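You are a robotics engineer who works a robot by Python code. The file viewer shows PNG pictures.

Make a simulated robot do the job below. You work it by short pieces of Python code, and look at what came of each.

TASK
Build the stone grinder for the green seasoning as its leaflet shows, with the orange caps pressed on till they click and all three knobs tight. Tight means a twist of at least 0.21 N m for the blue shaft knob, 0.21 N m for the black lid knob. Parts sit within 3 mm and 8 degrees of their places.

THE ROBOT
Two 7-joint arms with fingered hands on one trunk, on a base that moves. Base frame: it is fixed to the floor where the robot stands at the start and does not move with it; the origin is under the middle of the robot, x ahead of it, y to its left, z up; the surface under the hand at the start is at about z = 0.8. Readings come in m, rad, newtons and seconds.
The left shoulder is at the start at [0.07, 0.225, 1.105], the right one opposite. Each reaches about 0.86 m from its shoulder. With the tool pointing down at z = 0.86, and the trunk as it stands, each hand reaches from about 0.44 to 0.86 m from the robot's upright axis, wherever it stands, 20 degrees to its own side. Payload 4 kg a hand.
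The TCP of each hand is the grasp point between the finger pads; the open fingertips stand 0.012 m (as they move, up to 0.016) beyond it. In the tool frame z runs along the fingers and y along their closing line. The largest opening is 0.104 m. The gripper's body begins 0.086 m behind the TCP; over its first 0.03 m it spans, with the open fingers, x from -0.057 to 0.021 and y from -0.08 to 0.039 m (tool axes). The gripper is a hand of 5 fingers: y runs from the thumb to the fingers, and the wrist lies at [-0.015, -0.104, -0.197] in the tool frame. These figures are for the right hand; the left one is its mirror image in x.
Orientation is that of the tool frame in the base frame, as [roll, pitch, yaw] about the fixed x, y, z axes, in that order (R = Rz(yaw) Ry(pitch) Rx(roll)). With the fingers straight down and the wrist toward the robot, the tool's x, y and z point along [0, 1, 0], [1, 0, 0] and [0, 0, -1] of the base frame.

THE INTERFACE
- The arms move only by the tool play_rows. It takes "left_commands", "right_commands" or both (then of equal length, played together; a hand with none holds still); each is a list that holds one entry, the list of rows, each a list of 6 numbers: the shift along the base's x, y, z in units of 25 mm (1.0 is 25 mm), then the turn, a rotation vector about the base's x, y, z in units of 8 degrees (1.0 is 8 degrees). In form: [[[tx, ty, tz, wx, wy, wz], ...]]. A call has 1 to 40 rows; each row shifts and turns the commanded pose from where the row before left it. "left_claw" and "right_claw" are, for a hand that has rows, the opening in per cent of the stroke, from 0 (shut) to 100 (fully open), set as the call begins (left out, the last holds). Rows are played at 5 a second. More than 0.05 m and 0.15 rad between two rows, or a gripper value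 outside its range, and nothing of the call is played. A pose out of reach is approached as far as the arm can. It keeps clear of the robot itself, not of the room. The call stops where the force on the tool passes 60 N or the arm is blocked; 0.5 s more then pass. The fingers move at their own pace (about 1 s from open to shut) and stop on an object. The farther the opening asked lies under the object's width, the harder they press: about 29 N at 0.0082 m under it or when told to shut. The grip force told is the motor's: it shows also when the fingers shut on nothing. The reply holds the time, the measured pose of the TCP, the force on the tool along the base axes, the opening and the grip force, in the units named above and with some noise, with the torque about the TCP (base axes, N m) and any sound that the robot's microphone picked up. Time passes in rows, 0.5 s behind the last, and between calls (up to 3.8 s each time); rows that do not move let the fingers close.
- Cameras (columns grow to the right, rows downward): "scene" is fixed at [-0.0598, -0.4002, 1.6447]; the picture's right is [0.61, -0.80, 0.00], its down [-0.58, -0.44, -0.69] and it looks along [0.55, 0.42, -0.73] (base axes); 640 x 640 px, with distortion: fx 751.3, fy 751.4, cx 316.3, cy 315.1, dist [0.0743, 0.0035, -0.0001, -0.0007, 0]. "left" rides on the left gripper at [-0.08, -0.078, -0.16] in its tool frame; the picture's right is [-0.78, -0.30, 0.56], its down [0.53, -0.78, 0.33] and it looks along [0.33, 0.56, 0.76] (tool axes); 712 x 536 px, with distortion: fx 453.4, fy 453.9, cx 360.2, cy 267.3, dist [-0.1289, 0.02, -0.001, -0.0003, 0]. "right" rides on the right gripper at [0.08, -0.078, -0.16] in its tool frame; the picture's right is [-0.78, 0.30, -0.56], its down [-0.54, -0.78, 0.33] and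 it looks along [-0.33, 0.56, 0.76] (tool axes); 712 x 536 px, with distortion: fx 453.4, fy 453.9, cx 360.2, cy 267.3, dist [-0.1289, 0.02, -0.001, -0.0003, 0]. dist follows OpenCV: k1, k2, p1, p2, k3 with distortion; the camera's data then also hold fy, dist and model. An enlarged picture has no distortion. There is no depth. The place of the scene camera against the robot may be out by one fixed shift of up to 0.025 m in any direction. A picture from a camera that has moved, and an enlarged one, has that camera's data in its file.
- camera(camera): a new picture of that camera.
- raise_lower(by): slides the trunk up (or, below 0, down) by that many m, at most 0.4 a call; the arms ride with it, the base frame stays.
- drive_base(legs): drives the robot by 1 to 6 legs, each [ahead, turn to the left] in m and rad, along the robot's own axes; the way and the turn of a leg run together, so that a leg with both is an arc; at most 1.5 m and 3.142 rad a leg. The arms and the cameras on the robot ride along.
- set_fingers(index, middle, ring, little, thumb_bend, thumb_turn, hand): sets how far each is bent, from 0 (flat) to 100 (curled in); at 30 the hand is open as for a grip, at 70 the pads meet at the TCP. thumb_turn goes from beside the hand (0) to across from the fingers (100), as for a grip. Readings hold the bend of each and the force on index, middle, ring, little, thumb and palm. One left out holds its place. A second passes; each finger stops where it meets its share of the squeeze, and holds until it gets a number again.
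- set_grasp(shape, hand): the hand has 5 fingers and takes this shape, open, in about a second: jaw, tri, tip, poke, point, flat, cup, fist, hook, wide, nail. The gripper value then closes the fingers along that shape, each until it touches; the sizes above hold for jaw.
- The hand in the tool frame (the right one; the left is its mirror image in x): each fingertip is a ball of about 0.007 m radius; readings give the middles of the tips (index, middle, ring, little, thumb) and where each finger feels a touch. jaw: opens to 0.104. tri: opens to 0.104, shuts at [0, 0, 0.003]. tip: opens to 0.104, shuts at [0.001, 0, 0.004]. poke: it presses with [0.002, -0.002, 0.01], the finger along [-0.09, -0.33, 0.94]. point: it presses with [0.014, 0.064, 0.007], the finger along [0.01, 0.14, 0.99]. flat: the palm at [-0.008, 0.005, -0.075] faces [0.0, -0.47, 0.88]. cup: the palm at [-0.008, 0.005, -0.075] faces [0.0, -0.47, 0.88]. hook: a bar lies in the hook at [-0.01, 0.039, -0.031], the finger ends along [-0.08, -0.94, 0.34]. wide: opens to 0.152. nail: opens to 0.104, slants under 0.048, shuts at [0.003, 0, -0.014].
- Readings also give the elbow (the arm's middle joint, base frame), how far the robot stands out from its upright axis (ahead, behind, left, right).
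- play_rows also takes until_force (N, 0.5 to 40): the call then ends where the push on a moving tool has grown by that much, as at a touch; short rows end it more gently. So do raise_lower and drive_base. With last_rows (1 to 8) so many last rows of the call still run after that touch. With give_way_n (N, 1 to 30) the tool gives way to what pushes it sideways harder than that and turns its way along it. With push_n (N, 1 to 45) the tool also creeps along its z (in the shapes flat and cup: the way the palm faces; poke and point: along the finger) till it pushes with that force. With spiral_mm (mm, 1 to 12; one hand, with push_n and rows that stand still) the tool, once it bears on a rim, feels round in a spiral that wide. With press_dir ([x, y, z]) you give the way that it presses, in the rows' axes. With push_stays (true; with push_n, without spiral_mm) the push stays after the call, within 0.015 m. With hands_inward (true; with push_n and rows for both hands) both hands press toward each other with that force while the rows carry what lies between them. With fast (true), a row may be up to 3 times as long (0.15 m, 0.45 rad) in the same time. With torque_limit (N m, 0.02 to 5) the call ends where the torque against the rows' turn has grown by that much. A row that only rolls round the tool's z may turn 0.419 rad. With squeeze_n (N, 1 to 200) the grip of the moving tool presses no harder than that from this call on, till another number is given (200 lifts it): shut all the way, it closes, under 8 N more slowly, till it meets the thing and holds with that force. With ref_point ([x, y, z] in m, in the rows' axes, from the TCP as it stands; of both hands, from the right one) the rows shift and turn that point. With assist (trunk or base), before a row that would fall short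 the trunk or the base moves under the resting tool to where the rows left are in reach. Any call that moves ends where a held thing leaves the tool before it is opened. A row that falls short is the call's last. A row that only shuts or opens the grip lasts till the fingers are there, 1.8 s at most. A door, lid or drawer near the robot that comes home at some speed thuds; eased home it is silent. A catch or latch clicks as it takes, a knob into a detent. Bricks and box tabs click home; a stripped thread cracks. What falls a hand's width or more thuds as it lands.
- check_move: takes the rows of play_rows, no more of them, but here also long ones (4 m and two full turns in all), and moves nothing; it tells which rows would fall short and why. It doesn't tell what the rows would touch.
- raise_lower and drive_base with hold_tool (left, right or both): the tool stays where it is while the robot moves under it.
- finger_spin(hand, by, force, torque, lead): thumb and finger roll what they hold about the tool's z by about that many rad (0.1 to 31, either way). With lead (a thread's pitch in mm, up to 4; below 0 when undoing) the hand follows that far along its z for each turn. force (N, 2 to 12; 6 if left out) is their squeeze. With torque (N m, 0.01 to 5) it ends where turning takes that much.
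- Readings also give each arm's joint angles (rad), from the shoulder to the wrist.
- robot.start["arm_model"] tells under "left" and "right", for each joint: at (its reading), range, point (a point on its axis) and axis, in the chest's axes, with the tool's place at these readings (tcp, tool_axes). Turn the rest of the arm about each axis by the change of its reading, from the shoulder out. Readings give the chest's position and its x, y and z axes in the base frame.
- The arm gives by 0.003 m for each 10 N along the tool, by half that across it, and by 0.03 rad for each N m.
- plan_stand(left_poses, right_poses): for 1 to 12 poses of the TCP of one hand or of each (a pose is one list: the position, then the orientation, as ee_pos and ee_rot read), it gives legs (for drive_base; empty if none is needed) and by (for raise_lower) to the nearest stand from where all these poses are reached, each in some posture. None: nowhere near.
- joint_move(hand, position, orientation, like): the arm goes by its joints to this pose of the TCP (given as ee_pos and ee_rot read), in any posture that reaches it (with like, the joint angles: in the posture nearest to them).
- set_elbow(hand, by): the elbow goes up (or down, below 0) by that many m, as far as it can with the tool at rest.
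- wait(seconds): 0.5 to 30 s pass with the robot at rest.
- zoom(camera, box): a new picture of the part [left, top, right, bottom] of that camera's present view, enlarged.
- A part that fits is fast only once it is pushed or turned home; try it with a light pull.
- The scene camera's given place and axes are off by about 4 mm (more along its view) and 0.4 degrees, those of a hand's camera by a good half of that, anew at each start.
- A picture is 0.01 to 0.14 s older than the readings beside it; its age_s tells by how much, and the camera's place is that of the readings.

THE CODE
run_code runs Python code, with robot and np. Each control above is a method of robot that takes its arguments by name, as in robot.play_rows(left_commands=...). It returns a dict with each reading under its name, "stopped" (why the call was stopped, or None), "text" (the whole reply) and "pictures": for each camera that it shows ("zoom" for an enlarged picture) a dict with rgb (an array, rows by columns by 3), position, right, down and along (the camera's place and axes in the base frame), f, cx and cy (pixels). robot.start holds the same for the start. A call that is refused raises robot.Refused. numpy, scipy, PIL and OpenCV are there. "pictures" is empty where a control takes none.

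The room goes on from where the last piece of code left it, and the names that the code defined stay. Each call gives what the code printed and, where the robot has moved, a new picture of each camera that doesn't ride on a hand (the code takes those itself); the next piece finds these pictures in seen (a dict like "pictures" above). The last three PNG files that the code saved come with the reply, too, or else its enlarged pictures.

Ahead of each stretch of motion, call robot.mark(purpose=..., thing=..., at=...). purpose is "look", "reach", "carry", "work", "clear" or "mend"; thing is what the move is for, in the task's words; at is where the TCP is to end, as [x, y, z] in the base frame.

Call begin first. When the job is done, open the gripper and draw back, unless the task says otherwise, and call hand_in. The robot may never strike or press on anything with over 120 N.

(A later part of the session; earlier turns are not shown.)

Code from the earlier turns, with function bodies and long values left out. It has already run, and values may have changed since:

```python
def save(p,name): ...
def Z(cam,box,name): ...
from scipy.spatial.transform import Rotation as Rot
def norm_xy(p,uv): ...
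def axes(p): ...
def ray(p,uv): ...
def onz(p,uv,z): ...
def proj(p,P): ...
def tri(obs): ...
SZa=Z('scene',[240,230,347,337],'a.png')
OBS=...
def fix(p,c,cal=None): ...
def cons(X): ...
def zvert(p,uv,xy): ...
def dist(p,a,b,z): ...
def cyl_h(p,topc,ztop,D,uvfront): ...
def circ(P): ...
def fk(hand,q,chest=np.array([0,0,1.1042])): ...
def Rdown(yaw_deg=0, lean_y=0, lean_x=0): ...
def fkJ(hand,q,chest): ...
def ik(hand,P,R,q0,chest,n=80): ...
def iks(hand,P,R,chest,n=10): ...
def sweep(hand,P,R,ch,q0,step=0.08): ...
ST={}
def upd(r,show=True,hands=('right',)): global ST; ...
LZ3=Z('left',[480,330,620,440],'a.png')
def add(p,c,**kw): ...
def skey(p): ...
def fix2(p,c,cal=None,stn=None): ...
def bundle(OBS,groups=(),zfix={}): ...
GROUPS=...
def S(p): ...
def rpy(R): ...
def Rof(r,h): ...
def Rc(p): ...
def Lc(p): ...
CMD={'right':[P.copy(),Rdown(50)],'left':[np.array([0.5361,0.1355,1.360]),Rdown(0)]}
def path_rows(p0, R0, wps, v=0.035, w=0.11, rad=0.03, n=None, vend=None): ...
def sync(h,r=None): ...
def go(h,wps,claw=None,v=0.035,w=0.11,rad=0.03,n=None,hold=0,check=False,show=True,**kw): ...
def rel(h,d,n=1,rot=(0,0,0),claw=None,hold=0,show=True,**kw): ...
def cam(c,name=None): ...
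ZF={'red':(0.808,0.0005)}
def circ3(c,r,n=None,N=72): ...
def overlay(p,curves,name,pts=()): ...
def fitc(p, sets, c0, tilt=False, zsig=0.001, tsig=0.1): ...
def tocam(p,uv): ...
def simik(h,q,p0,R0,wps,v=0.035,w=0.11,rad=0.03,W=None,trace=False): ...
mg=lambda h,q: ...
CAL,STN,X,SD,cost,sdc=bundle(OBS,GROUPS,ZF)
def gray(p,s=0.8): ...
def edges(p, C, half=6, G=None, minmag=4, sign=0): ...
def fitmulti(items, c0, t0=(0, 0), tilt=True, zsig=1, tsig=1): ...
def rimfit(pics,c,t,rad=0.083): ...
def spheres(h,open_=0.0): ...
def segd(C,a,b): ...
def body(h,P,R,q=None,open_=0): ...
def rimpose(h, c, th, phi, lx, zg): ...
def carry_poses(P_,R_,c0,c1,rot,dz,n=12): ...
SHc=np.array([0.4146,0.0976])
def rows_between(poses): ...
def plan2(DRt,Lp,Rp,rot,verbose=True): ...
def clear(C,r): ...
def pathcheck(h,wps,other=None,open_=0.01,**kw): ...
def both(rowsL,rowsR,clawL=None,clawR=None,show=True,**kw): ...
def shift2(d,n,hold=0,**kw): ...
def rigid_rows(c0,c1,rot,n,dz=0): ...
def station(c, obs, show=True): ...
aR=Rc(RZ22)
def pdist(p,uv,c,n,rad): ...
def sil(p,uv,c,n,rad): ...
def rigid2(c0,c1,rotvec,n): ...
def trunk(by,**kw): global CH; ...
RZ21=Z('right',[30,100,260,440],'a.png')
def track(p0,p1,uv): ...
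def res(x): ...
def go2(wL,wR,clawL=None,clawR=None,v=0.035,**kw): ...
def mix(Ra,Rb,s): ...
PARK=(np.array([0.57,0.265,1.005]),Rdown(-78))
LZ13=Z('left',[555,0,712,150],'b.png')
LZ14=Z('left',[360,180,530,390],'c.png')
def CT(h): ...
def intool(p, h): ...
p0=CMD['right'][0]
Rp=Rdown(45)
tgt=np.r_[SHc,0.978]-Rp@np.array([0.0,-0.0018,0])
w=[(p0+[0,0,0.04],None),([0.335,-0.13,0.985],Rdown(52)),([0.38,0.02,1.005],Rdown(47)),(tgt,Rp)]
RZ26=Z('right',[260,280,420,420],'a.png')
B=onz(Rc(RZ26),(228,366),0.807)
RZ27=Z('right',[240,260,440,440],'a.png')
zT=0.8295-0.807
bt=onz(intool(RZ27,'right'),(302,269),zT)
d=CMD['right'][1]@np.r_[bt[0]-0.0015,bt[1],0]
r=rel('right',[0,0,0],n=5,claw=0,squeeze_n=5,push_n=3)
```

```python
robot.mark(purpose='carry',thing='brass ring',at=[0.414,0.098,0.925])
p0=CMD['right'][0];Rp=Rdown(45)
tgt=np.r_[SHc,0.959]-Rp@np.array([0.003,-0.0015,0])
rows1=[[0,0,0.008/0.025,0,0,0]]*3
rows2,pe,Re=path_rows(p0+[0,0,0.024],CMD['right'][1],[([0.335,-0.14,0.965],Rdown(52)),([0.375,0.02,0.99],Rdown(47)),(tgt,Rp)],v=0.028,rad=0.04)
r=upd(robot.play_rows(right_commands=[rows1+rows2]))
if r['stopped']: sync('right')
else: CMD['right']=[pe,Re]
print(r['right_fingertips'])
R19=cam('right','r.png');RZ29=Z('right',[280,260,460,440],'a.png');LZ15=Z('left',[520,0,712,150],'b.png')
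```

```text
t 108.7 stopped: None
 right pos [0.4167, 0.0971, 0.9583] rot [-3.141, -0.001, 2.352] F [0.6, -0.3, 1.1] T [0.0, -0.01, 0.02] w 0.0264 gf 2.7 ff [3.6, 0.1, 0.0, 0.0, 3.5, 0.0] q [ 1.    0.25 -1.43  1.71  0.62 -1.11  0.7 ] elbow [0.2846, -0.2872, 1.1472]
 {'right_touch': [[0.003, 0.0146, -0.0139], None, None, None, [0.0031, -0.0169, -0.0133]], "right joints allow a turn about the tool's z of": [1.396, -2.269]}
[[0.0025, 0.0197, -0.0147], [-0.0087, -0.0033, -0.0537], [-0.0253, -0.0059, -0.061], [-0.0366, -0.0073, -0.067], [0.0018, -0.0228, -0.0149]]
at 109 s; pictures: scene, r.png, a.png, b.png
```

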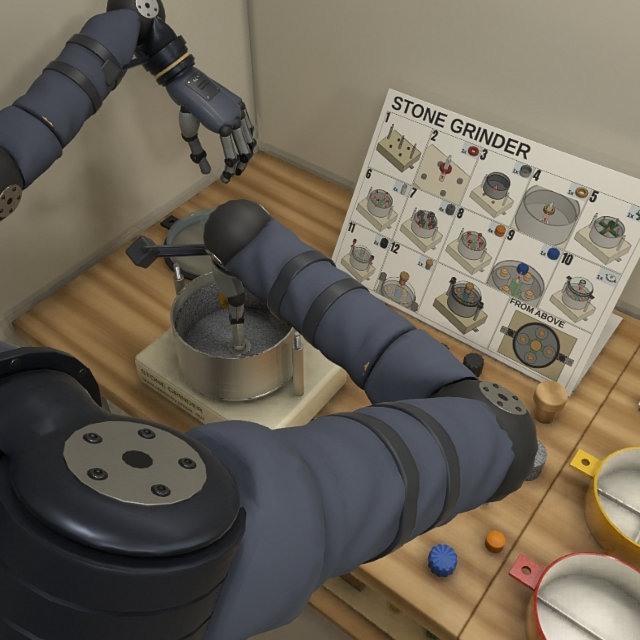

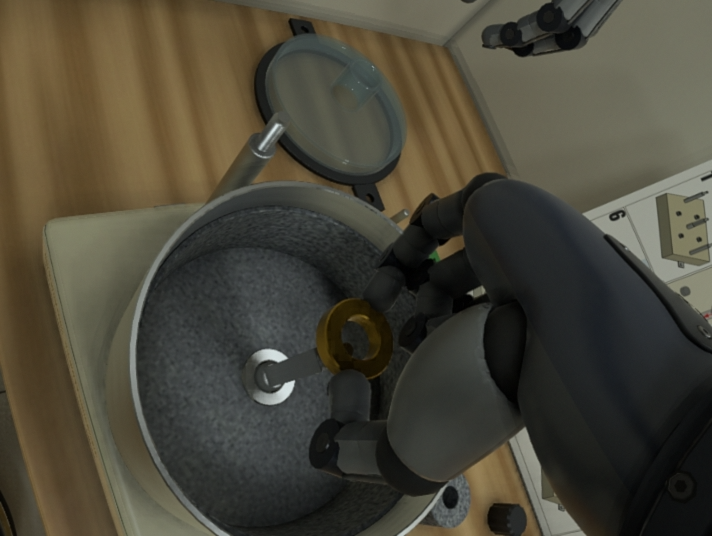

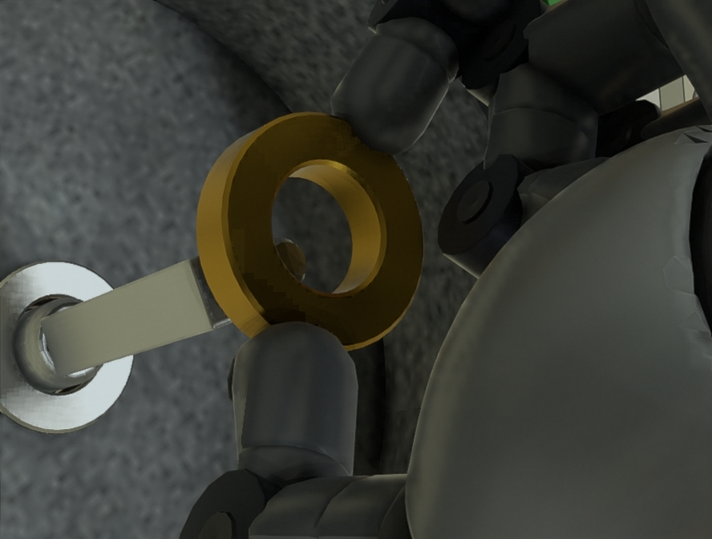

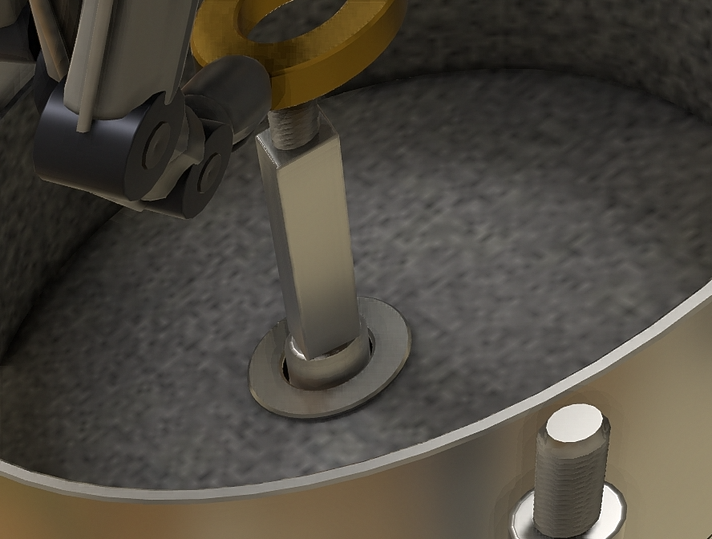

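```python
station('L',[(LZ13,{'shaft':(251,67),'postL':(541,425)}),(LZ14,{'pin-y':(261,58),'pin-x':(435,121),'pin+y':(320,327),'pin+x':(158,238),'lidear':(376,474)})])
station('L',[(LZ15,{'postL':(574,423)})])
a=Rc(RZ29);aL=Lc(LZ15)
print('shaft top px',proj(a,X['shaft']))
c,t,e=fitmulti([(a,0.0095,0,[(272,225),(285,178),(318,160),(360,175),(386,228),(372,275),(338,297),(296,280)]),(a,0.0155,-0.0007,[(423,230),(410,175),(300,112),(395,315)]),(a,0.0155,-0.0062,[(196,228),(205,175),(210,285)]),(aL,0.0095,0,[(238,25),(262,43),(300,35),(335,12)]),(aL,0.0155,-0.0065,[(290,108),(340,85),(385,48)])],[0.4146,0.0976,0.972]);print(c,np.degrees(t),e)
n=Rot.from_rotvec([t[0],t[1],0]).as_matrix()[:,2]
cv=[circ3(c,0.0095,t),circ3(c-0.0007*n,0.0155,t),circ3(c-0.0065*n,0.0155,t),circ3(X['shaft'],0.003),circ3(np.r_[SHc,0.8795],0.0155)]
overlay(a,cv,'a.png');overlay(aL,cv,'b.png')
```

```text
L station [ 0.0028 -0.0023  0.001   0.0002  0.0013 -0.0001] res [ 0.3  0.5 -0.3 -0.5 -0.2 -0.5  0.5  0.2  0.2  0.1  0.3  0.3 -0.1 -0.4]
L station [ 0.0008 -0.0016 -0.0016  0.0007  0.0008 -0.0002] res [ 0.1 -0.2]
shaft top px [[286.2961 255.0948]]
[0.4121 0.0996 0.9733] [-0.5106 -4.5421] 0.4063992244052999
at 109 s; pictures: a.png, b.png
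```

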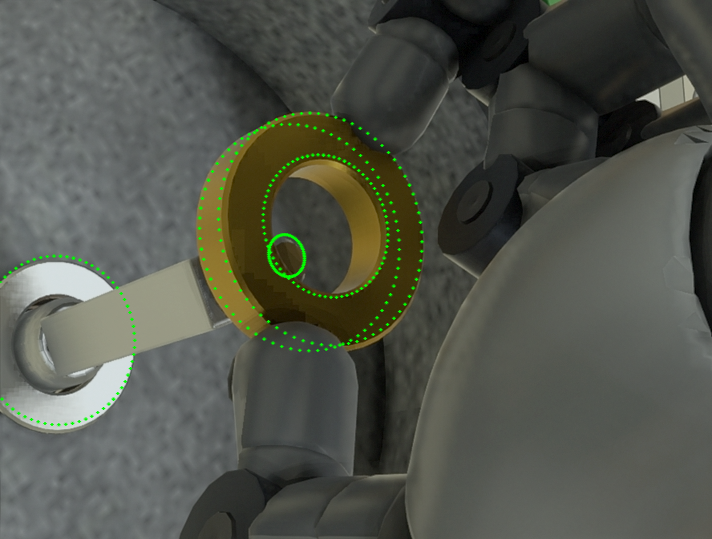

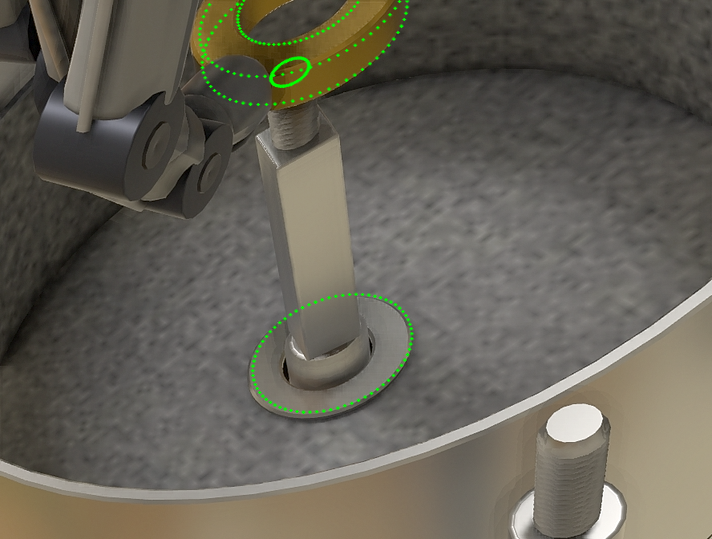

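```python
RZ30=Z('right',[240,0,420,235],'c.png')
X['hubtop']=np.r_[SHc,0.878]
X['sqtop']=np.r_[SHc,0.9412]
station('R',[(RZ29,{'shaft':(288,260),'hubtop':(66,347)})])
station('L',[(LZ15,{'postL':(574,423),'hubtop':(330,356)})])
a=Rc(RZ29);aL=Lc(LZ15)
c,t,e=fitmulti([(a,0.009,0,[(272,225),(285,178),(318,160),(360,175),(386,228),(372,275),(338,297),(296,280)]),(a,0.0155,-0.0007,[(423,230),(410,175),(300,112),(395,315)]),(a,0.0155,-0.0062,[(196,228),(205,175),(210,285)]),(aL,0.009,0,[(238,25),(262,43),(300,35),(335,12)]),(aL,0.0155,-0.0065,[(290,108),(340,85),(385,48)])],[0.4146,0.0976,0.972]);print(c,np.degrees(t),e)
for z in (0.9715,0.9725,0.9735): print(onz(a,(329,228),z))
n=Rot.from_rotvec([t[0],t[1],0]).as_matrix()[:,2]
cv=[circ3(c,0.009,t),circ3(c-0.0007*n,0.0155,t),circ3(c-0.0065*n,0.0155,t),circ3(X['shaft'],0.003),circ3(X['hubtop'],0.0155)]
overlay(a,cv,'a.png');overlay(aL,cv,'b.png')
```

```text
R station [-0.0002 -0.0006 -0.0003  0.0013 -0.001   0.001 ] res [ 1.   0.8 -7.3 -3. ]
L station [ 0.0009 -0.0017 -0.0016  0.0003  0.0008 -0.0001] res [ 0.1 -0.3 -0.   0.2]
[0.4126 0.1001 0.973 ] [ 3.5327 -5.1278] 0.19928173109500652
[0.4135 0.0999 0.9715]
[0.4128 0.0999 0.9725]
[0.412  0.0999 0.9735]
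at 109 s; pictures: c.png, a.png, b.png
```

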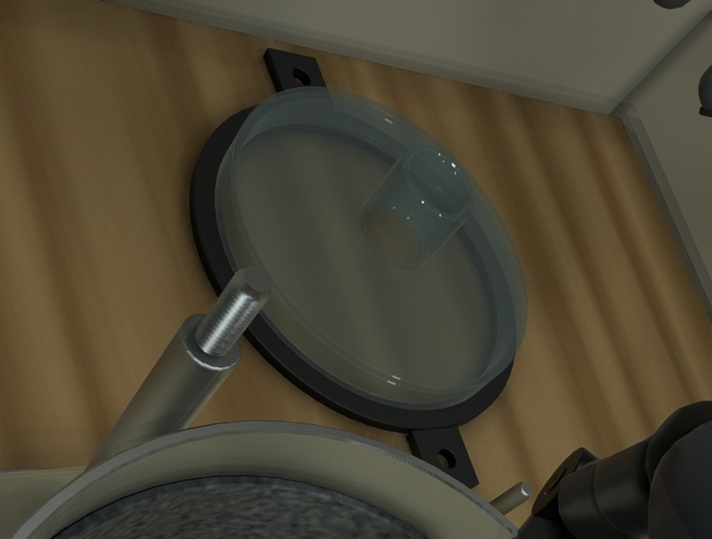

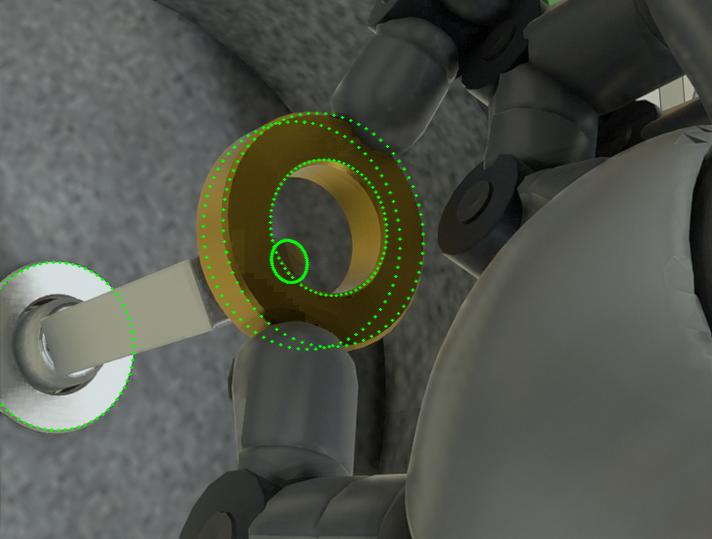

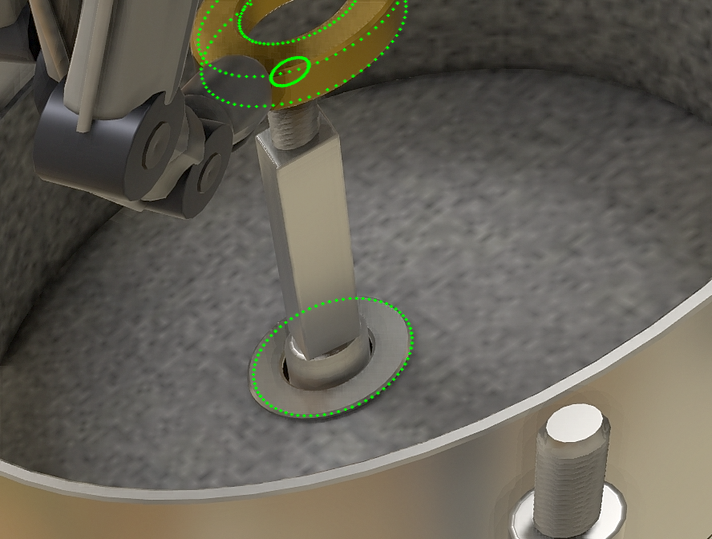

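```python
P_,R_=CMD['right']; loc=R_.T@(np.array([0.4128,0.1000,0.9695])-P_); print(loc)
Rl=R_@Rot.from_euler('y',8,degrees=True).as_matrix()
print('wrist side moves to',R_.T@(Rl@[0,0,-0.1]))
wp=[(np.r_[SHc,0.955]-Rl@loc,Rl),(np.r_[SHc,0.904]-Rl@loc,Rl)]
r=go('right',wp,v=0.006,w=0.05,rad=0.004,until_force=2.5)
R20=cam('right','r.png');RZ31=Z('right',[280,260,460,440],'a.png');LZ16=Z('left',[520,0,712,150],'b.png')
```

```text
[ 0.006  -0.0011 -0.0105]
wrist side moves to [-0.0139  0.     -0.099 ]
t 112.1 stopped: None
 right pos [0.4187, 0.0972, 0.891] rot [-3.141, -0.14, 2.354] F [1.5, -1.2, 0.6] T [0.0, 0.0, 0.01] w 0.0251 gf 3.2 ff [3.9, 0.1, 0.0, 0.1, 4.1, 0.0] q [ 0.9   0.27 -1.44  1.55  0.7  -0.87  0.61] elbow [0.2632, -0.2943, 1.1182]
 {'right_touch': [[0.0047, 0.0151, -0.009], None, None, None, [0.006, -0.0164, -0.0075]], "right joints allow a turn about the tool's z of": [1.571, -1.745]}
at 112 s; pictures: scene, r.png, a.png, b.png
```

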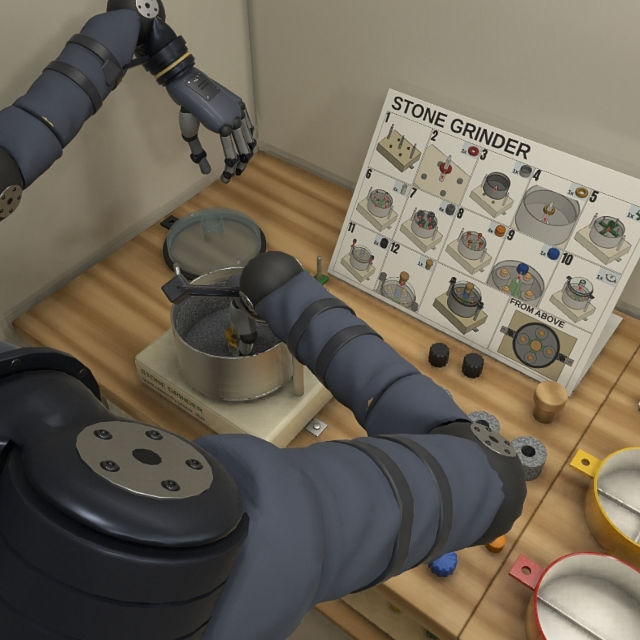

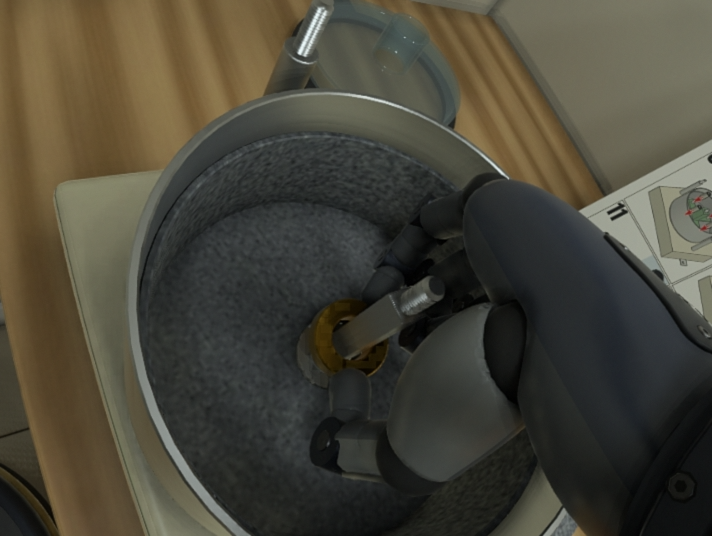

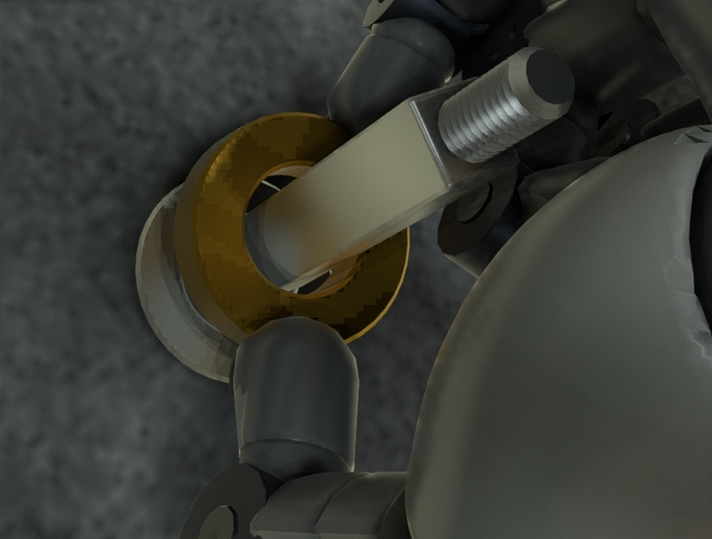

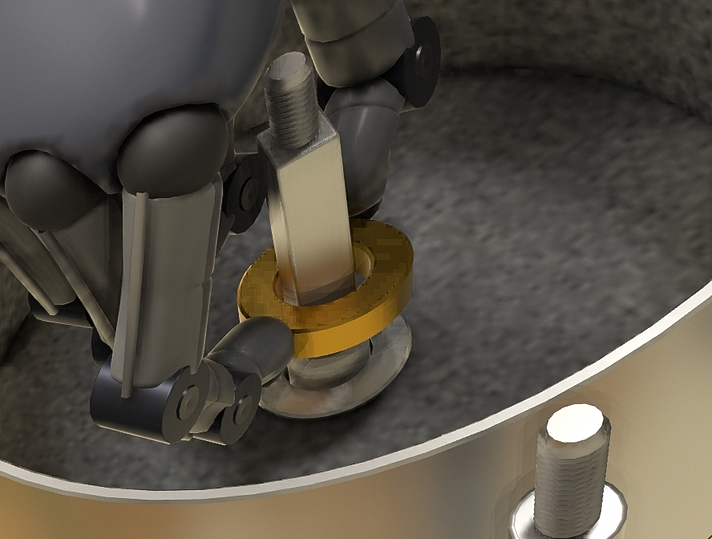

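```python
robot.mark(purpose='clear',thing='brass ring',at=[0.44,-0.12,0.97])
r=rel('right',[0,0,0],n=2,claw=39,show=False)
p0=CMD['right'][0]
RW=(np.array([0.445,-0.115,0.985]),Rdown(62))
w=[(p0+[0.001,-0.001,0.105],None),RW]
print(pathcheck('right',w))
r=go('right',w,v=0.03,rad=0.02)
R21=cam('right','r.png');LZ17=Z('left',[555,0,712,150],'b.png');RZ32=Z('right',[180,0,440,200],'a.png')
```

```text
({'wall': 0.33, 'pL': 0.069, 'pR': 0.009, 'sh': 0.002, 'margin': 0.66, 'err': -0.0002}, array([ 1.07,  0.84, -1.34,  1.83,  1.31, -0.87, -0.15]), array([ 0.218, -0.458,  1.209]), 12)
t 116.3 stopped: None
 right pos [0.4428, -0.1139, 0.9838] rot [-3.141, 0.0, 2.654] F [-0.2, 0.0, -0.3] T [-0.03, -0.02, 0.0] w 0.0400 gf 0.1 ff [0.0, 0.0, 0.1, 0.0, 0.0, 0.0] q [ 1.07  0.84 -1.35  1.84  1.3  -0.86 -0.14] elbow [0.219, -0.4591, 1.2089]
 {"right joints allow a turn about the tool's z of": [2.793, -2.967]}
at 116 s; pictures: scene, r.png, b.png, a.png
```

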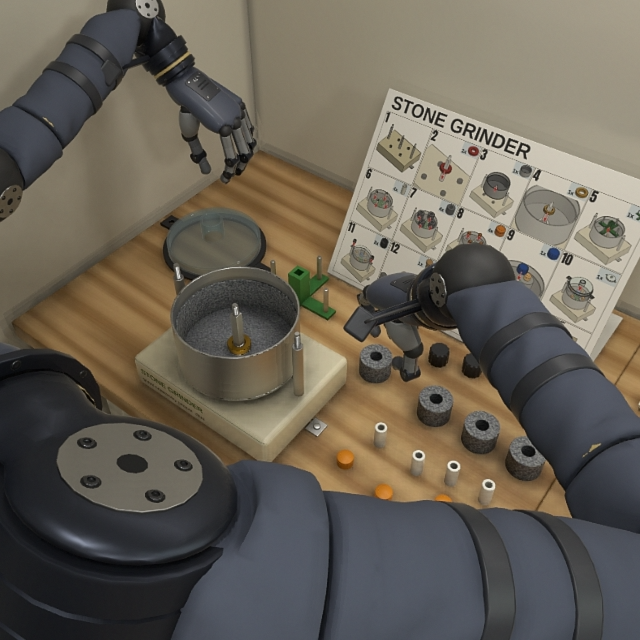

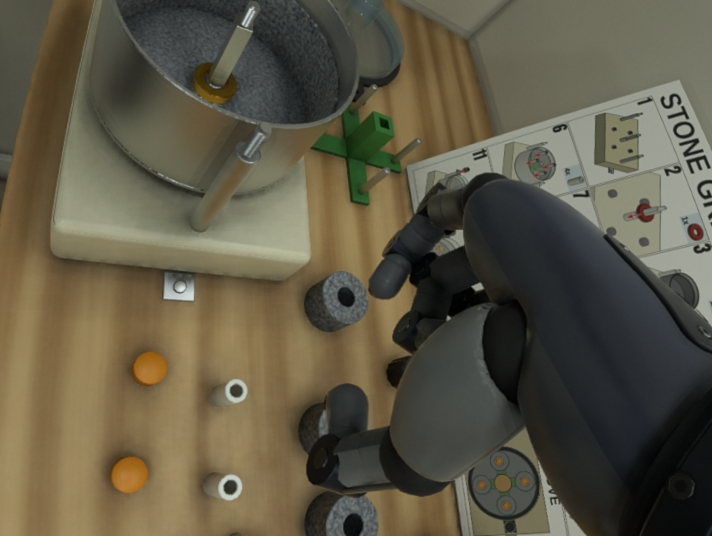

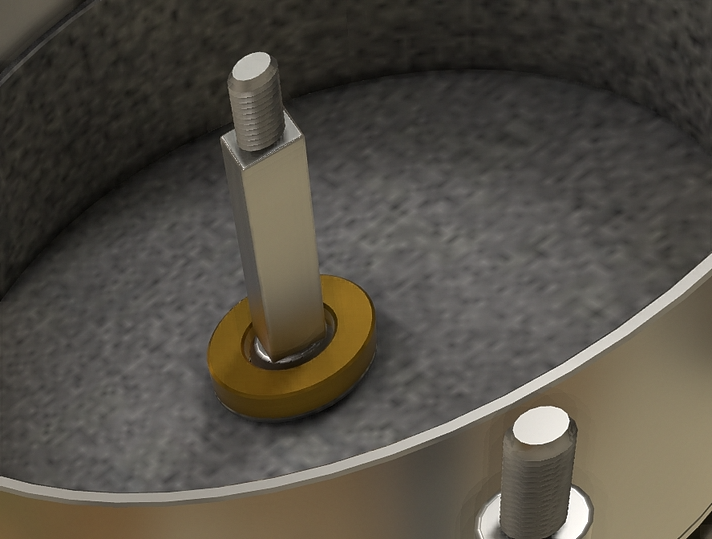

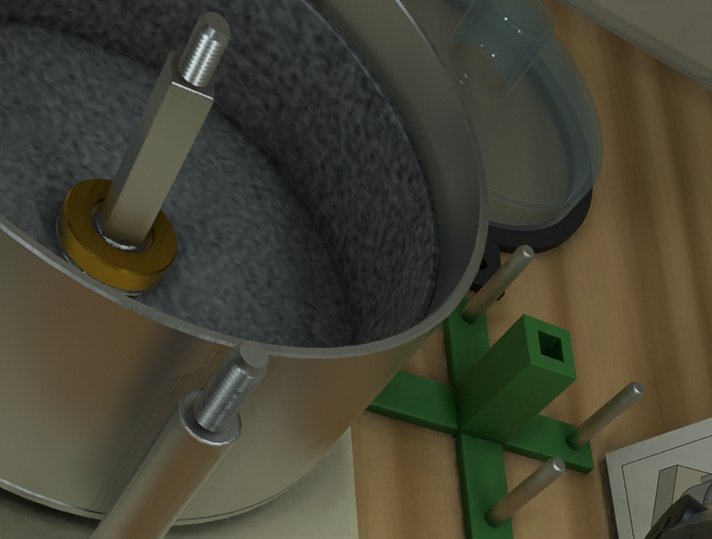

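```python
add(LZ13,'L',shaft=(251,67),postL=(541,425))
add(LZ14,'L',pinMy=(261,58),pinMx=(435,121),pinPy=(320,327),pinPx=(158,238),lidear=(376,474),hPM=(245,160),hMM=(307,136),hMP=(320,198),hPP=(257,223))
add(RZ32,'R',shaft=(212,26),postR=(254,355),pinPy=(528,251),pinPx=(639,388),pinMy=(560,464),hMP=(524,315),hPP=(568,329),hPM=(576,378),hMM=(531,365))
add(RZ30,'R',postL=(256,279),lidear2=(301,77),lidear=(447,458),pinPy=(526,489))
add(RZ21 if False else aR if False else RZ32,'R')
for k in ('g1','g3'): OBS.pop(k,None)
Xold=dict(X)
CAL,stn,Xn,SD,cost,sdc=bundle(OBS,GROUPS,ZF); STN.update(stn); X.update(Xn)
print(CAL,cost)
for k in ('shaft','postL','postR','pin+x','pin-x','pin+y','pin-y','h++','h+-','h--','h-+','lidear','lidear2','chute'): print(k,X[k],(X[k]-Xold[k])*1000)
station('L',[(LZ17,{'shaft':(251,67),'postL':(541,425)})])
a=Lc(LZ17);Q=np.array([onz(a,u,0.9412) for u in [(221,138),(243,168),(304,136)]]);print(Q,np.diff(Q,axis=0),np.degrees(np.arctan2(*np.diff(Q,axis=0)[:,1::-1].T)))
a=Rc(RZ32);Q=np.array([onz(a,u,0.9412) for u in [(172,52),(173,83),(213,98)]]);print(Q,np.diff(Q,axis=0),np.degrees(np.arctan2(*np.diff(Q,axis=0)[:,1::-1].T)))
a=Lc(LZ14);Q=np.array([onz(a,u,X['h++'][2]) for u in [(262,168),(295,157),(300,187),(267,199),(262,168)]]);print(np.diff(Q,axis=0))
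print(np.degrees(np.arctan2(*(X['pin+x']-X['pin-x'])[1::-1])),np.degrees(np.arctan2(*(X['postL']-X['postR'])[1::-1])))
CR=np.mean([X[k] for k in('pin+x','pin-x','pin+y','pin-y')],0);print(CR,np.mean([X[k] for k in('h++','h+-','h--','h-+')],0))
print('arm top',zvert(a,(482,177),X['pin-x']),'hub foot',zvert(a,(385,250),X['h-+']))
```

```text
resid h-+ L (np.float64(0.5198), np.float64(0.0548), np.float64(1.3279)) [-3.6 -3.9]
  resid h-+ L (np.float64(0.4769), np.float64(0.324), np.float64(1.1654)) [ 0.5 -3.1]
  resid shaft R (np.float64(0.3337), np.float64(-0.1441), np.float64(1.1433)) [ 4.7 -0.6]
  resid chute R (np.float64(0.229), np.float64(-0.2321), np.float64(1.1686)) [0.4 3.2]
{'S': array([ 0.0001, -0.002 ,  0.0038,  0.0088, -0.0029,  0.0022]), 'L': array([-0.0005, -0.0018,  0.0018,  0.0019, -0.    , -0.0023]), 'R': array([ 0.0029,  0.0024,  0.0044, -0.0004,  0.0033,  0.0006])} 70.94226197435627
shaft [0.4162 0.0973 0.9585] [ 1.5567 -0.3578  0.0421]
postL [0.4163 0.1993 0.9715] [ 1.7125 -0.2595  0.001 ]
postR [ 0.4161 -0.0047  0.9715] [ 1.7446 -0.026   0.0078]
pin+x [0.6479 0.1373 0.8541] [ 1.6714 -0.5706 -0.0125]
pin-x [0.5442 0.1372 0.854 ] [ 1.6924 -0.4132  0.016 ]
pin+y [0.596  0.1893 0.854 ] [ 1.721  -0.5171  0.0122]
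pin-y [0.596  0.0853 0.854 ] [ 1.6006 -0.4063  0.0017]
h++ [0.6075 0.1492 0.8592] [ 1.6953 -0.3428 -0.1253]
h+- [0.6071 0.1254 0.8593] [ 1.7451 -0.4474 -0.103 ]
h-- [0.5842 0.1257 0.8592] [ 1.8002 -0.3905 -0.1794]
h-+ [0.5842 0.1488 0.8592] [ 1.8974 -0.3581 -0.1831]
lidear [0.6059 0.2253 0.8077] [ 1.7711 -0.512  -0.0212]
lidear2 [0.6065 0.4298 0.8077] [ 1.8817 -0.8633 -0.0289]
chute [0.6053 0.3268 0.8631] [ 1.8489 -0.572  -0.0769]
L station [ 0.0008 -0.0005  0.0003 -0.0001  0.0007  0.0006] res [ 0.8  0.5 -0.4 -0.5]
[[0.4213 0.0909 0.9412]
 [0.4209 0.1008 0.9412]
 [0.4105 0.1012 0.9412]] [[-0.0004  0.0098  0.    ]
 [-0.0104  0.0005  0.    ]] [ 92.0414 177.478 ]
[[0.4117 0.1043 0.9412]
 [0.4118 0.0943 0.9412]
 [0.4219 0.0949 0.9412]] [[ 0.0001 -0.0101  0.    ]
 [ 0.0101  0.0006  0.    ]] [-89.2327   3.6502]
[[-0.0122  0.0012  0.    ]
 [ 0.0006  0.0112  0.    ]
 [ 0.0121 -0.0006  0.    ]
 [-0.0005 -0.0118  0.    ]]
0.013198041703243181 89.94259545208674
[0.596  0.1373 0.854 ] [0.5957 0.1373 0.8592]
arm top [0.5445 0.1374 0.8077] hub foot [0.5846 0.149  0.8052]
at 116 s; pictures: none, as the robot has not moved
```

```python
SHc=X['shaft'][:2].copy();CRc=np.array([0.596,0.1373])
X['hubtop']=np.r_[SHc,0.878]
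for yaw in (0,-90):
    R_=Rdown(yaw)
    w=[(np.r_[CRc,0.93],R_),(np.r_[CRc,0.853],R_),(np.r_[CRc,0.95],R_),(np.r_[0.56,0.13,1.035],R_),(np.r_[SHc,1.035],R_),(np.r_[SHc,0.938],R_),(np.r_[SHc,1.0],R_),PARK]
    q=np.array(ST['left_joint angles']);prev=tuple(CMD['left']);s=''
    for b_ in w:
        q,el=simik('left',q,prev[0],prev[1],[b_]);prev=b_; s+=' (%.2f %.2f %.2f m%.2f)'%(*el,mg('left',q))
    print(yaw,s)
    print(robot.check_move(left_commands=[rows_between([tuple(CMD['left'])]+w)])['text'].split('left fingertips')[0])
```

```text
0  (0.19 0.19 1.05 m0.30) (0.18 0.19 1.04 m0.31) (0.20 0.19 1.05 m0.29) (0.20 0.18 1.05 m0.27) (0.10 0.16 1.01 m0.20) (0.05 0.18 0.99 m0.29) (0.08 0.17 1.00 m0.25) (0.26 0.33 1.13 m0.25)
every row is in reach

-90  (0.30 0.25 1.17 m0.45) (0.26 0.40 1.45 m0.00) (-0.02 0.41 1.05 m0.00) (0.32 0.34 1.36 m0.03) (0.28 0.39 1.43 m0.08) (0.30 0.38 1.35 m0.12) (0.29 0.38 1.40 m0.09) (0.29 0.40 1.34 m0.01)
left hand would fall short: row 2 (row 2: the arm is stretched; short by 0.044 m and 0.0 rad; another posture of the arm reaches the last pose; with assist the robot looks for a place from which the rows are in reach)
at 116 s; pictures: scene
```

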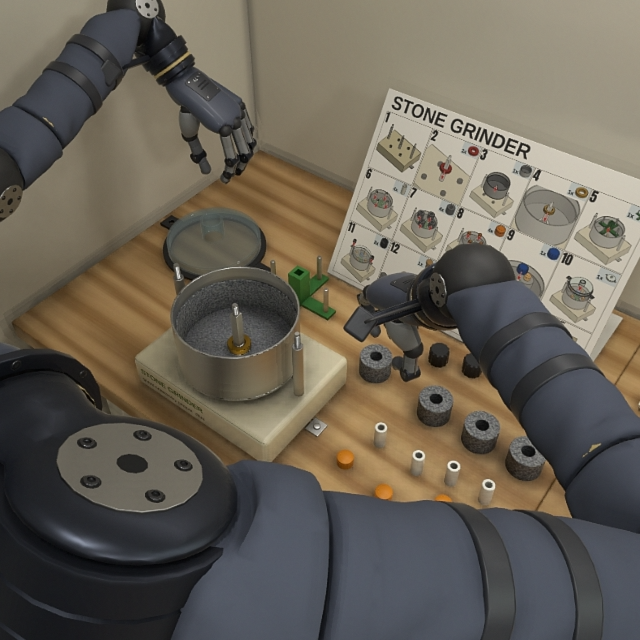

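```python
robot.mark(purpose='reach',thing='green cross',at=[0.596,0.137,0.853])
r=upd(robot.set_grasp(shape='tri',hand='left'),False)
w=[(np.r_[CRc+[0,0.015],0.95],Rdown(-8)),(np.r_[CRc,0.885],Rdown(0))]
print(pathcheck('left',w,body('right',*CMD['right'],np.array(ST['right_joint angles']))))
r=go('left',w,claw=33,v=0.03,w=0.12)
print(r['left_fingertips'])
L12=cam('left','l.png');LZ18=Z('left',[290,270,490,450],'a.png')
```

```text
({'wall': 0.051, 'pL': 0.057, 'pR': 0.11, 'sh': 0.083, 'margin': 0.27, 'err': -0.0002, 'other': 0.109}, array([ 0.51, -0.1 , -0.1 ,  1.26, -0.12, -1.13,  0.13]), array([0.186, 0.191, 1.04 ]), 16)
t 121.1 stopped: None
 left pos [0.5962, 0.1378, 0.8841] rot [3.14, 0.005, 1.573] F [-0.5, -0.1, -0.4] T [0.0, 0.0, -0.02] w 0.0342 gf 0.0 ff [0.0, 0.1, 0.1, 0.1, 0.0, 0.1] q [ 0.61  0.22 -0.59  1.25  0.18 -1.11  0.53] elbow [0.2104, 0.2813, 1.0611]
 {"left joints allow a turn about the tool's z of": [1.396, -1.396]}
[[-0.0082, 0.024, 0.0037], [0.0095, 0.0242, 0.0036], [0.025, -0.0075, -0.0551], [0.036, -0.0075, -0.0621], [0.0001, -0.0257, 0.0037]]
at 121 s; pictures: scene, l.png, a.png
```

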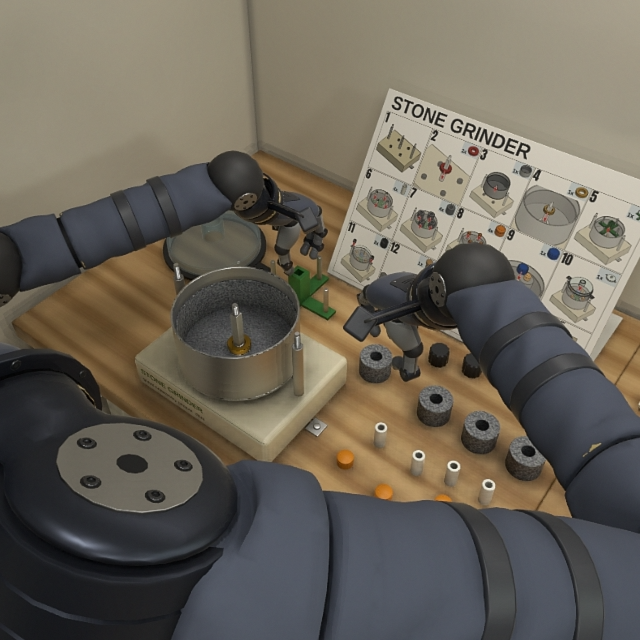

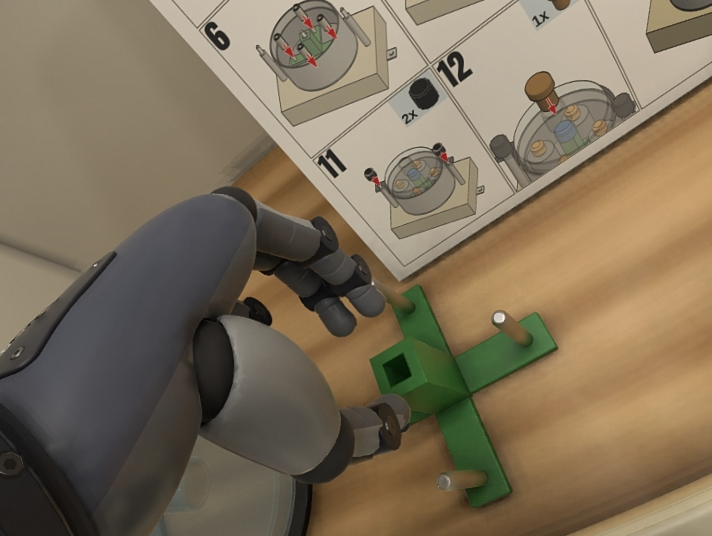

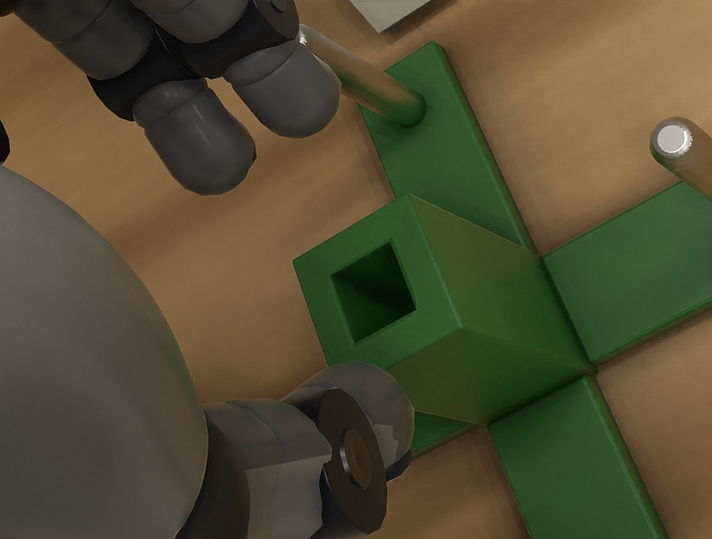

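```python
zT=0.885-0.8592
Q=np.array([onz(intool(LZ18,'left'),u,zT) for u in [(330,276),(393,240),(417,309),(355,344)]]);print(Q,Q.mean(0))
m=Q.mean(0); d=CMD['left'][1]@np.r_[m[0]-0.0004,m[1]+0.0005,0]
r=go('left',[(CMD['left'][0]+[d[0],d[1],-0.032],None)],v=0.008,until_force=3)
r=rel('left',[0,0,0],n=4,claw=0,squeeze_n=14)
print(r['left_fingertips'])
L13=cam('left','l.png');LZ19=Z('left',[290,270,490,450],'a.png')
```

```text
[[ 0.0075  0.0065  0.0258]
 [-0.0052  0.0064  0.0258]
 [-0.0047 -0.0055  0.0258]
 [ 0.0074 -0.0056  0.0258]] [0.0013 0.0004 0.0258]
t 123.0 stopped: None
 left pos [0.5965, 0.1375, 0.8533] rot [3.14, 0.005, 1.571] F [-0.3, 0.2, 0.8] T [-0.04, -0.01, -0.02] w 0.0342 gf 0.0 ff [0.1, 0.0, 0.0, 0.0, 0.1, 0.0] q [ 0.6   0.2  -0.6   1.16  0.16 -1.02  0.53] elbow [0.2063, 0.2756, 1.0596]
 {"left joints allow a turn about the tool's z of": [1.222, -1.222]}
t 125.0 stopped: None
 left pos [0.5967, 0.1374, 0.8531] rot [3.14, 0.005, 1.571] F [-0.2, 0.7, 0.1] T [0.04, -0.05, -0.03] w 0.0203 gf 13.7 ff [5.8, 5.9, 0.0, 0.0, 12.0, 0.1] q [ 0.6   0.2  -0.6   1.16  0.16 -1.02  0.53] elbow [0.2063, 0.2756, 1.0596]
 {'left_mean force': [0.03, 0.13, 0.22], 'left_touch': [[-0.0076, 0.0114, 0.0039], [0.0082, 0.0113, 0.004], None, None, [-0.0004, -0.0134, 0.003]], "left joints allow a turn about the tool's z of": [1.222, -1.222]}
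[[-0.0081, 0.0159, 0.0036], [0.008, 0.0154, 0.0039], [0.0249, -0.0058, -0.0629], [0.0368, -0.0062, -0.0688], [0.0006, -0.0176, 0.0036]]
at 125 s; pictures: scene, l.png, a.png
```

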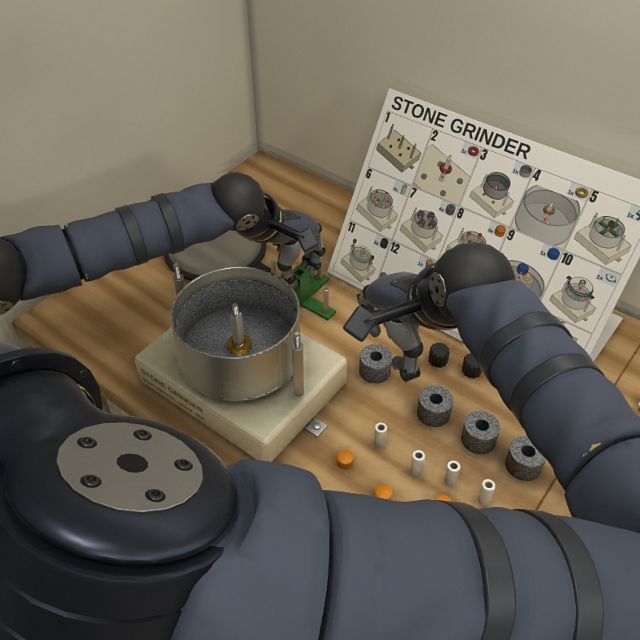

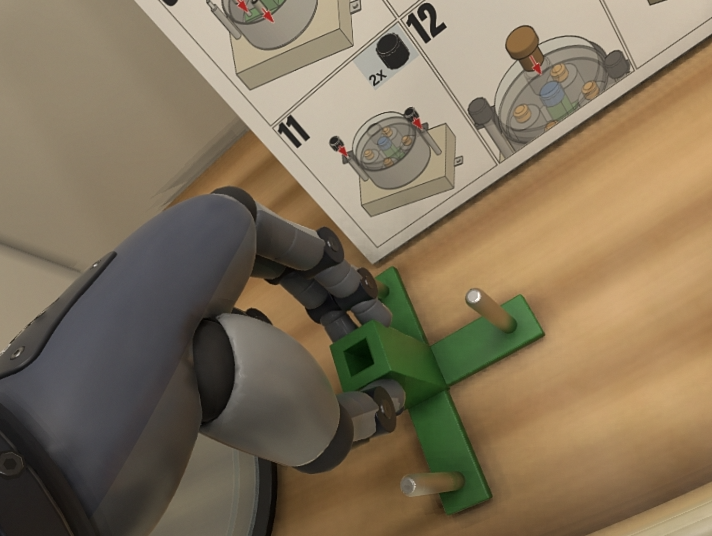

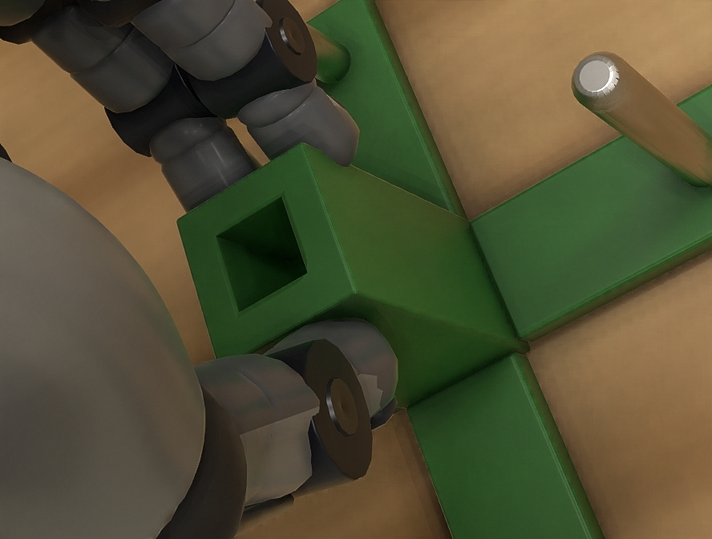

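```python
robot.mark(purpose='carry',thing='green cross',at=[0.417,0.097,0.938])
p0=CMD['left'][0].copy();R_=CMD['left'][1]
Q=np.array([onz(intool(LZ19,'left'),u,-0.006) for u in [(217,237),(284,196),(308,272),(241,313)]]);m=Q.mean(0);print(m)
tgt=np.r_[SHc,1.020]-R_@np.r_[m[:2],0]
w=[(p0+[0,0,0.17],None),([0.47,0.102,1.035],None),(tgt,None)]
print(pathcheck('left',w,body('right',*CMD['right'],np.array(ST['right_joint angles']))))
r=go('left',w,v=0.028,rad=0.035)
L14=cam('left','l.png');R22=cam('right','r.png');LZ20=Z('left',[300,250,600,536],'a.png')
```

```text
[ 0.0011  0.0005 -0.006 ]
({'wall': 0.087, 'pL': 0.043, 'pR': 0.099, 'sh': 0.051, 'margin': 0.2, 'err': -0.0002, 'other': 0.11}, array([ 0.44,  0.3 , -0.65,  2.16,  0.11, -1.81,  0.73]), array([0.16 , 0.313, 1.036]), 13)
t 128.7 stopped: None
 left pos [0.4144, 0.0954, 1.0196] rot [3.14, 0.003, 1.571] F [0.7, -0.7, -0.4] T [0.02, -0.02, -0.03] w 0.0202 gf 14.7 ff [6.1, 5.7, 0.1, 0.0, 11.8, 0.0] q [ 0.43  0.31 -0.65  2.16  0.11 -1.8   0.74] elbow [0.153, 0.3165, 1.0379]
 {'left_touch': [[-0.008, 0.0106, 0.0031], [0.0085, 0.0108, 0.0041], None, None, [0.0003, -0.0127, 0.0033]], "left joints allow a turn about the tool's z of": [4.189, -0.349]}
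at 129 s; pictures: scene, l.png, r.png, a.png
```

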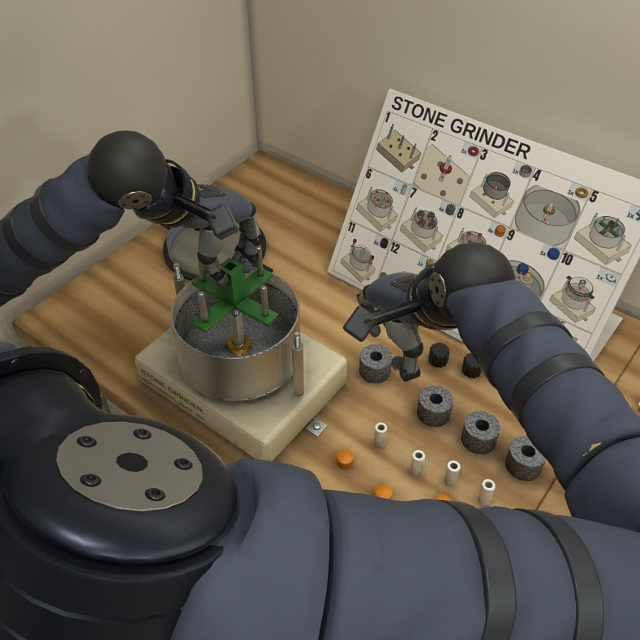

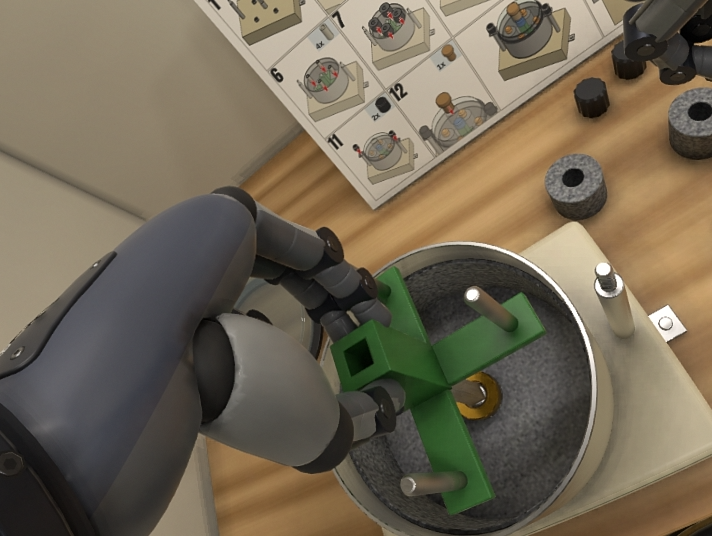

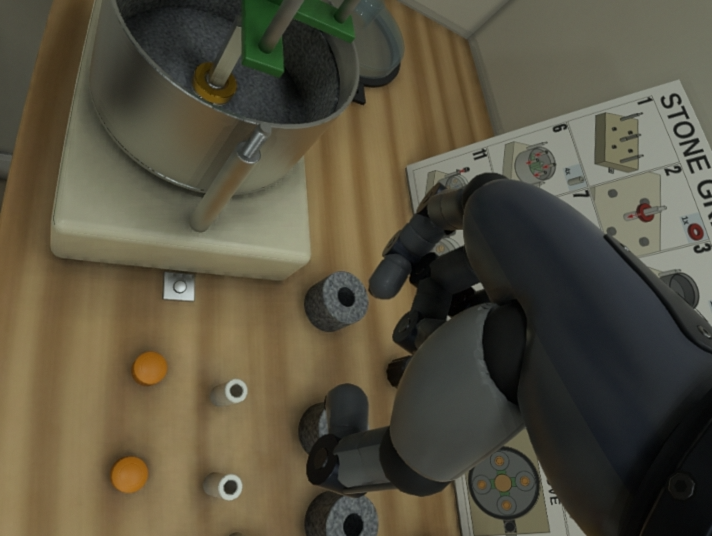

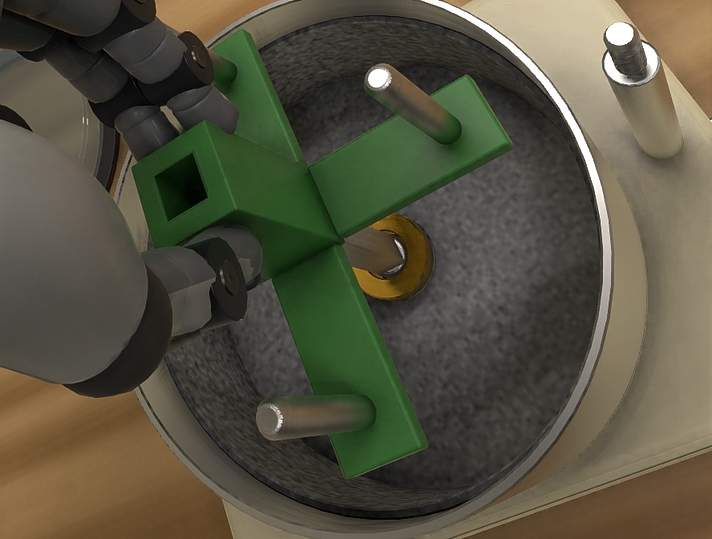

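```python
SZu=Z('scene',[180,245,300,365],'a.png');RZ33=Z('right',[190,0,400,165],'b.png');LZ21=Z('left',[500,130,712,360],'c.png')
for nm,p,us in (('-y',Lc(LZ14),[(288,92),(339,77)]),('-x',Lc(LZ14),[(511,139),(529,193)]),('+y',Lc(LZ14),[(421,390),(361,406)]),('-y',S(SZa),[(572,479),(526,527)]),('-y',Lc(LZ3),[(555,155),(597,217)]),('-x',Lc(LZ3),[(535,460),(467,487)])):
    print(nm,[(onz(p,u,0.8077)[:2]-CRc).round(4) for u in us])
```

```text
-y [array([ 0.0098, -0.0663]), array([-0.0117, -0.0626])]
-x [array([-0.0645, -0.0095]), array([-0.0644,  0.012 ])]
+y [array([-0.012 ,  0.0653]), array([0.0095, 0.0644])]
-y [array([ 0.0098, -0.0636]), array([-0.0112, -0.0644])]
-y [array([ 0.01  , -0.0636]), array([-0.0112, -0.0638])]
-x [array([-0.0647, -0.0109]), array([-0.0642,  0.0104])]
at 129 s; pictures: a.png, b.png, c.png
```

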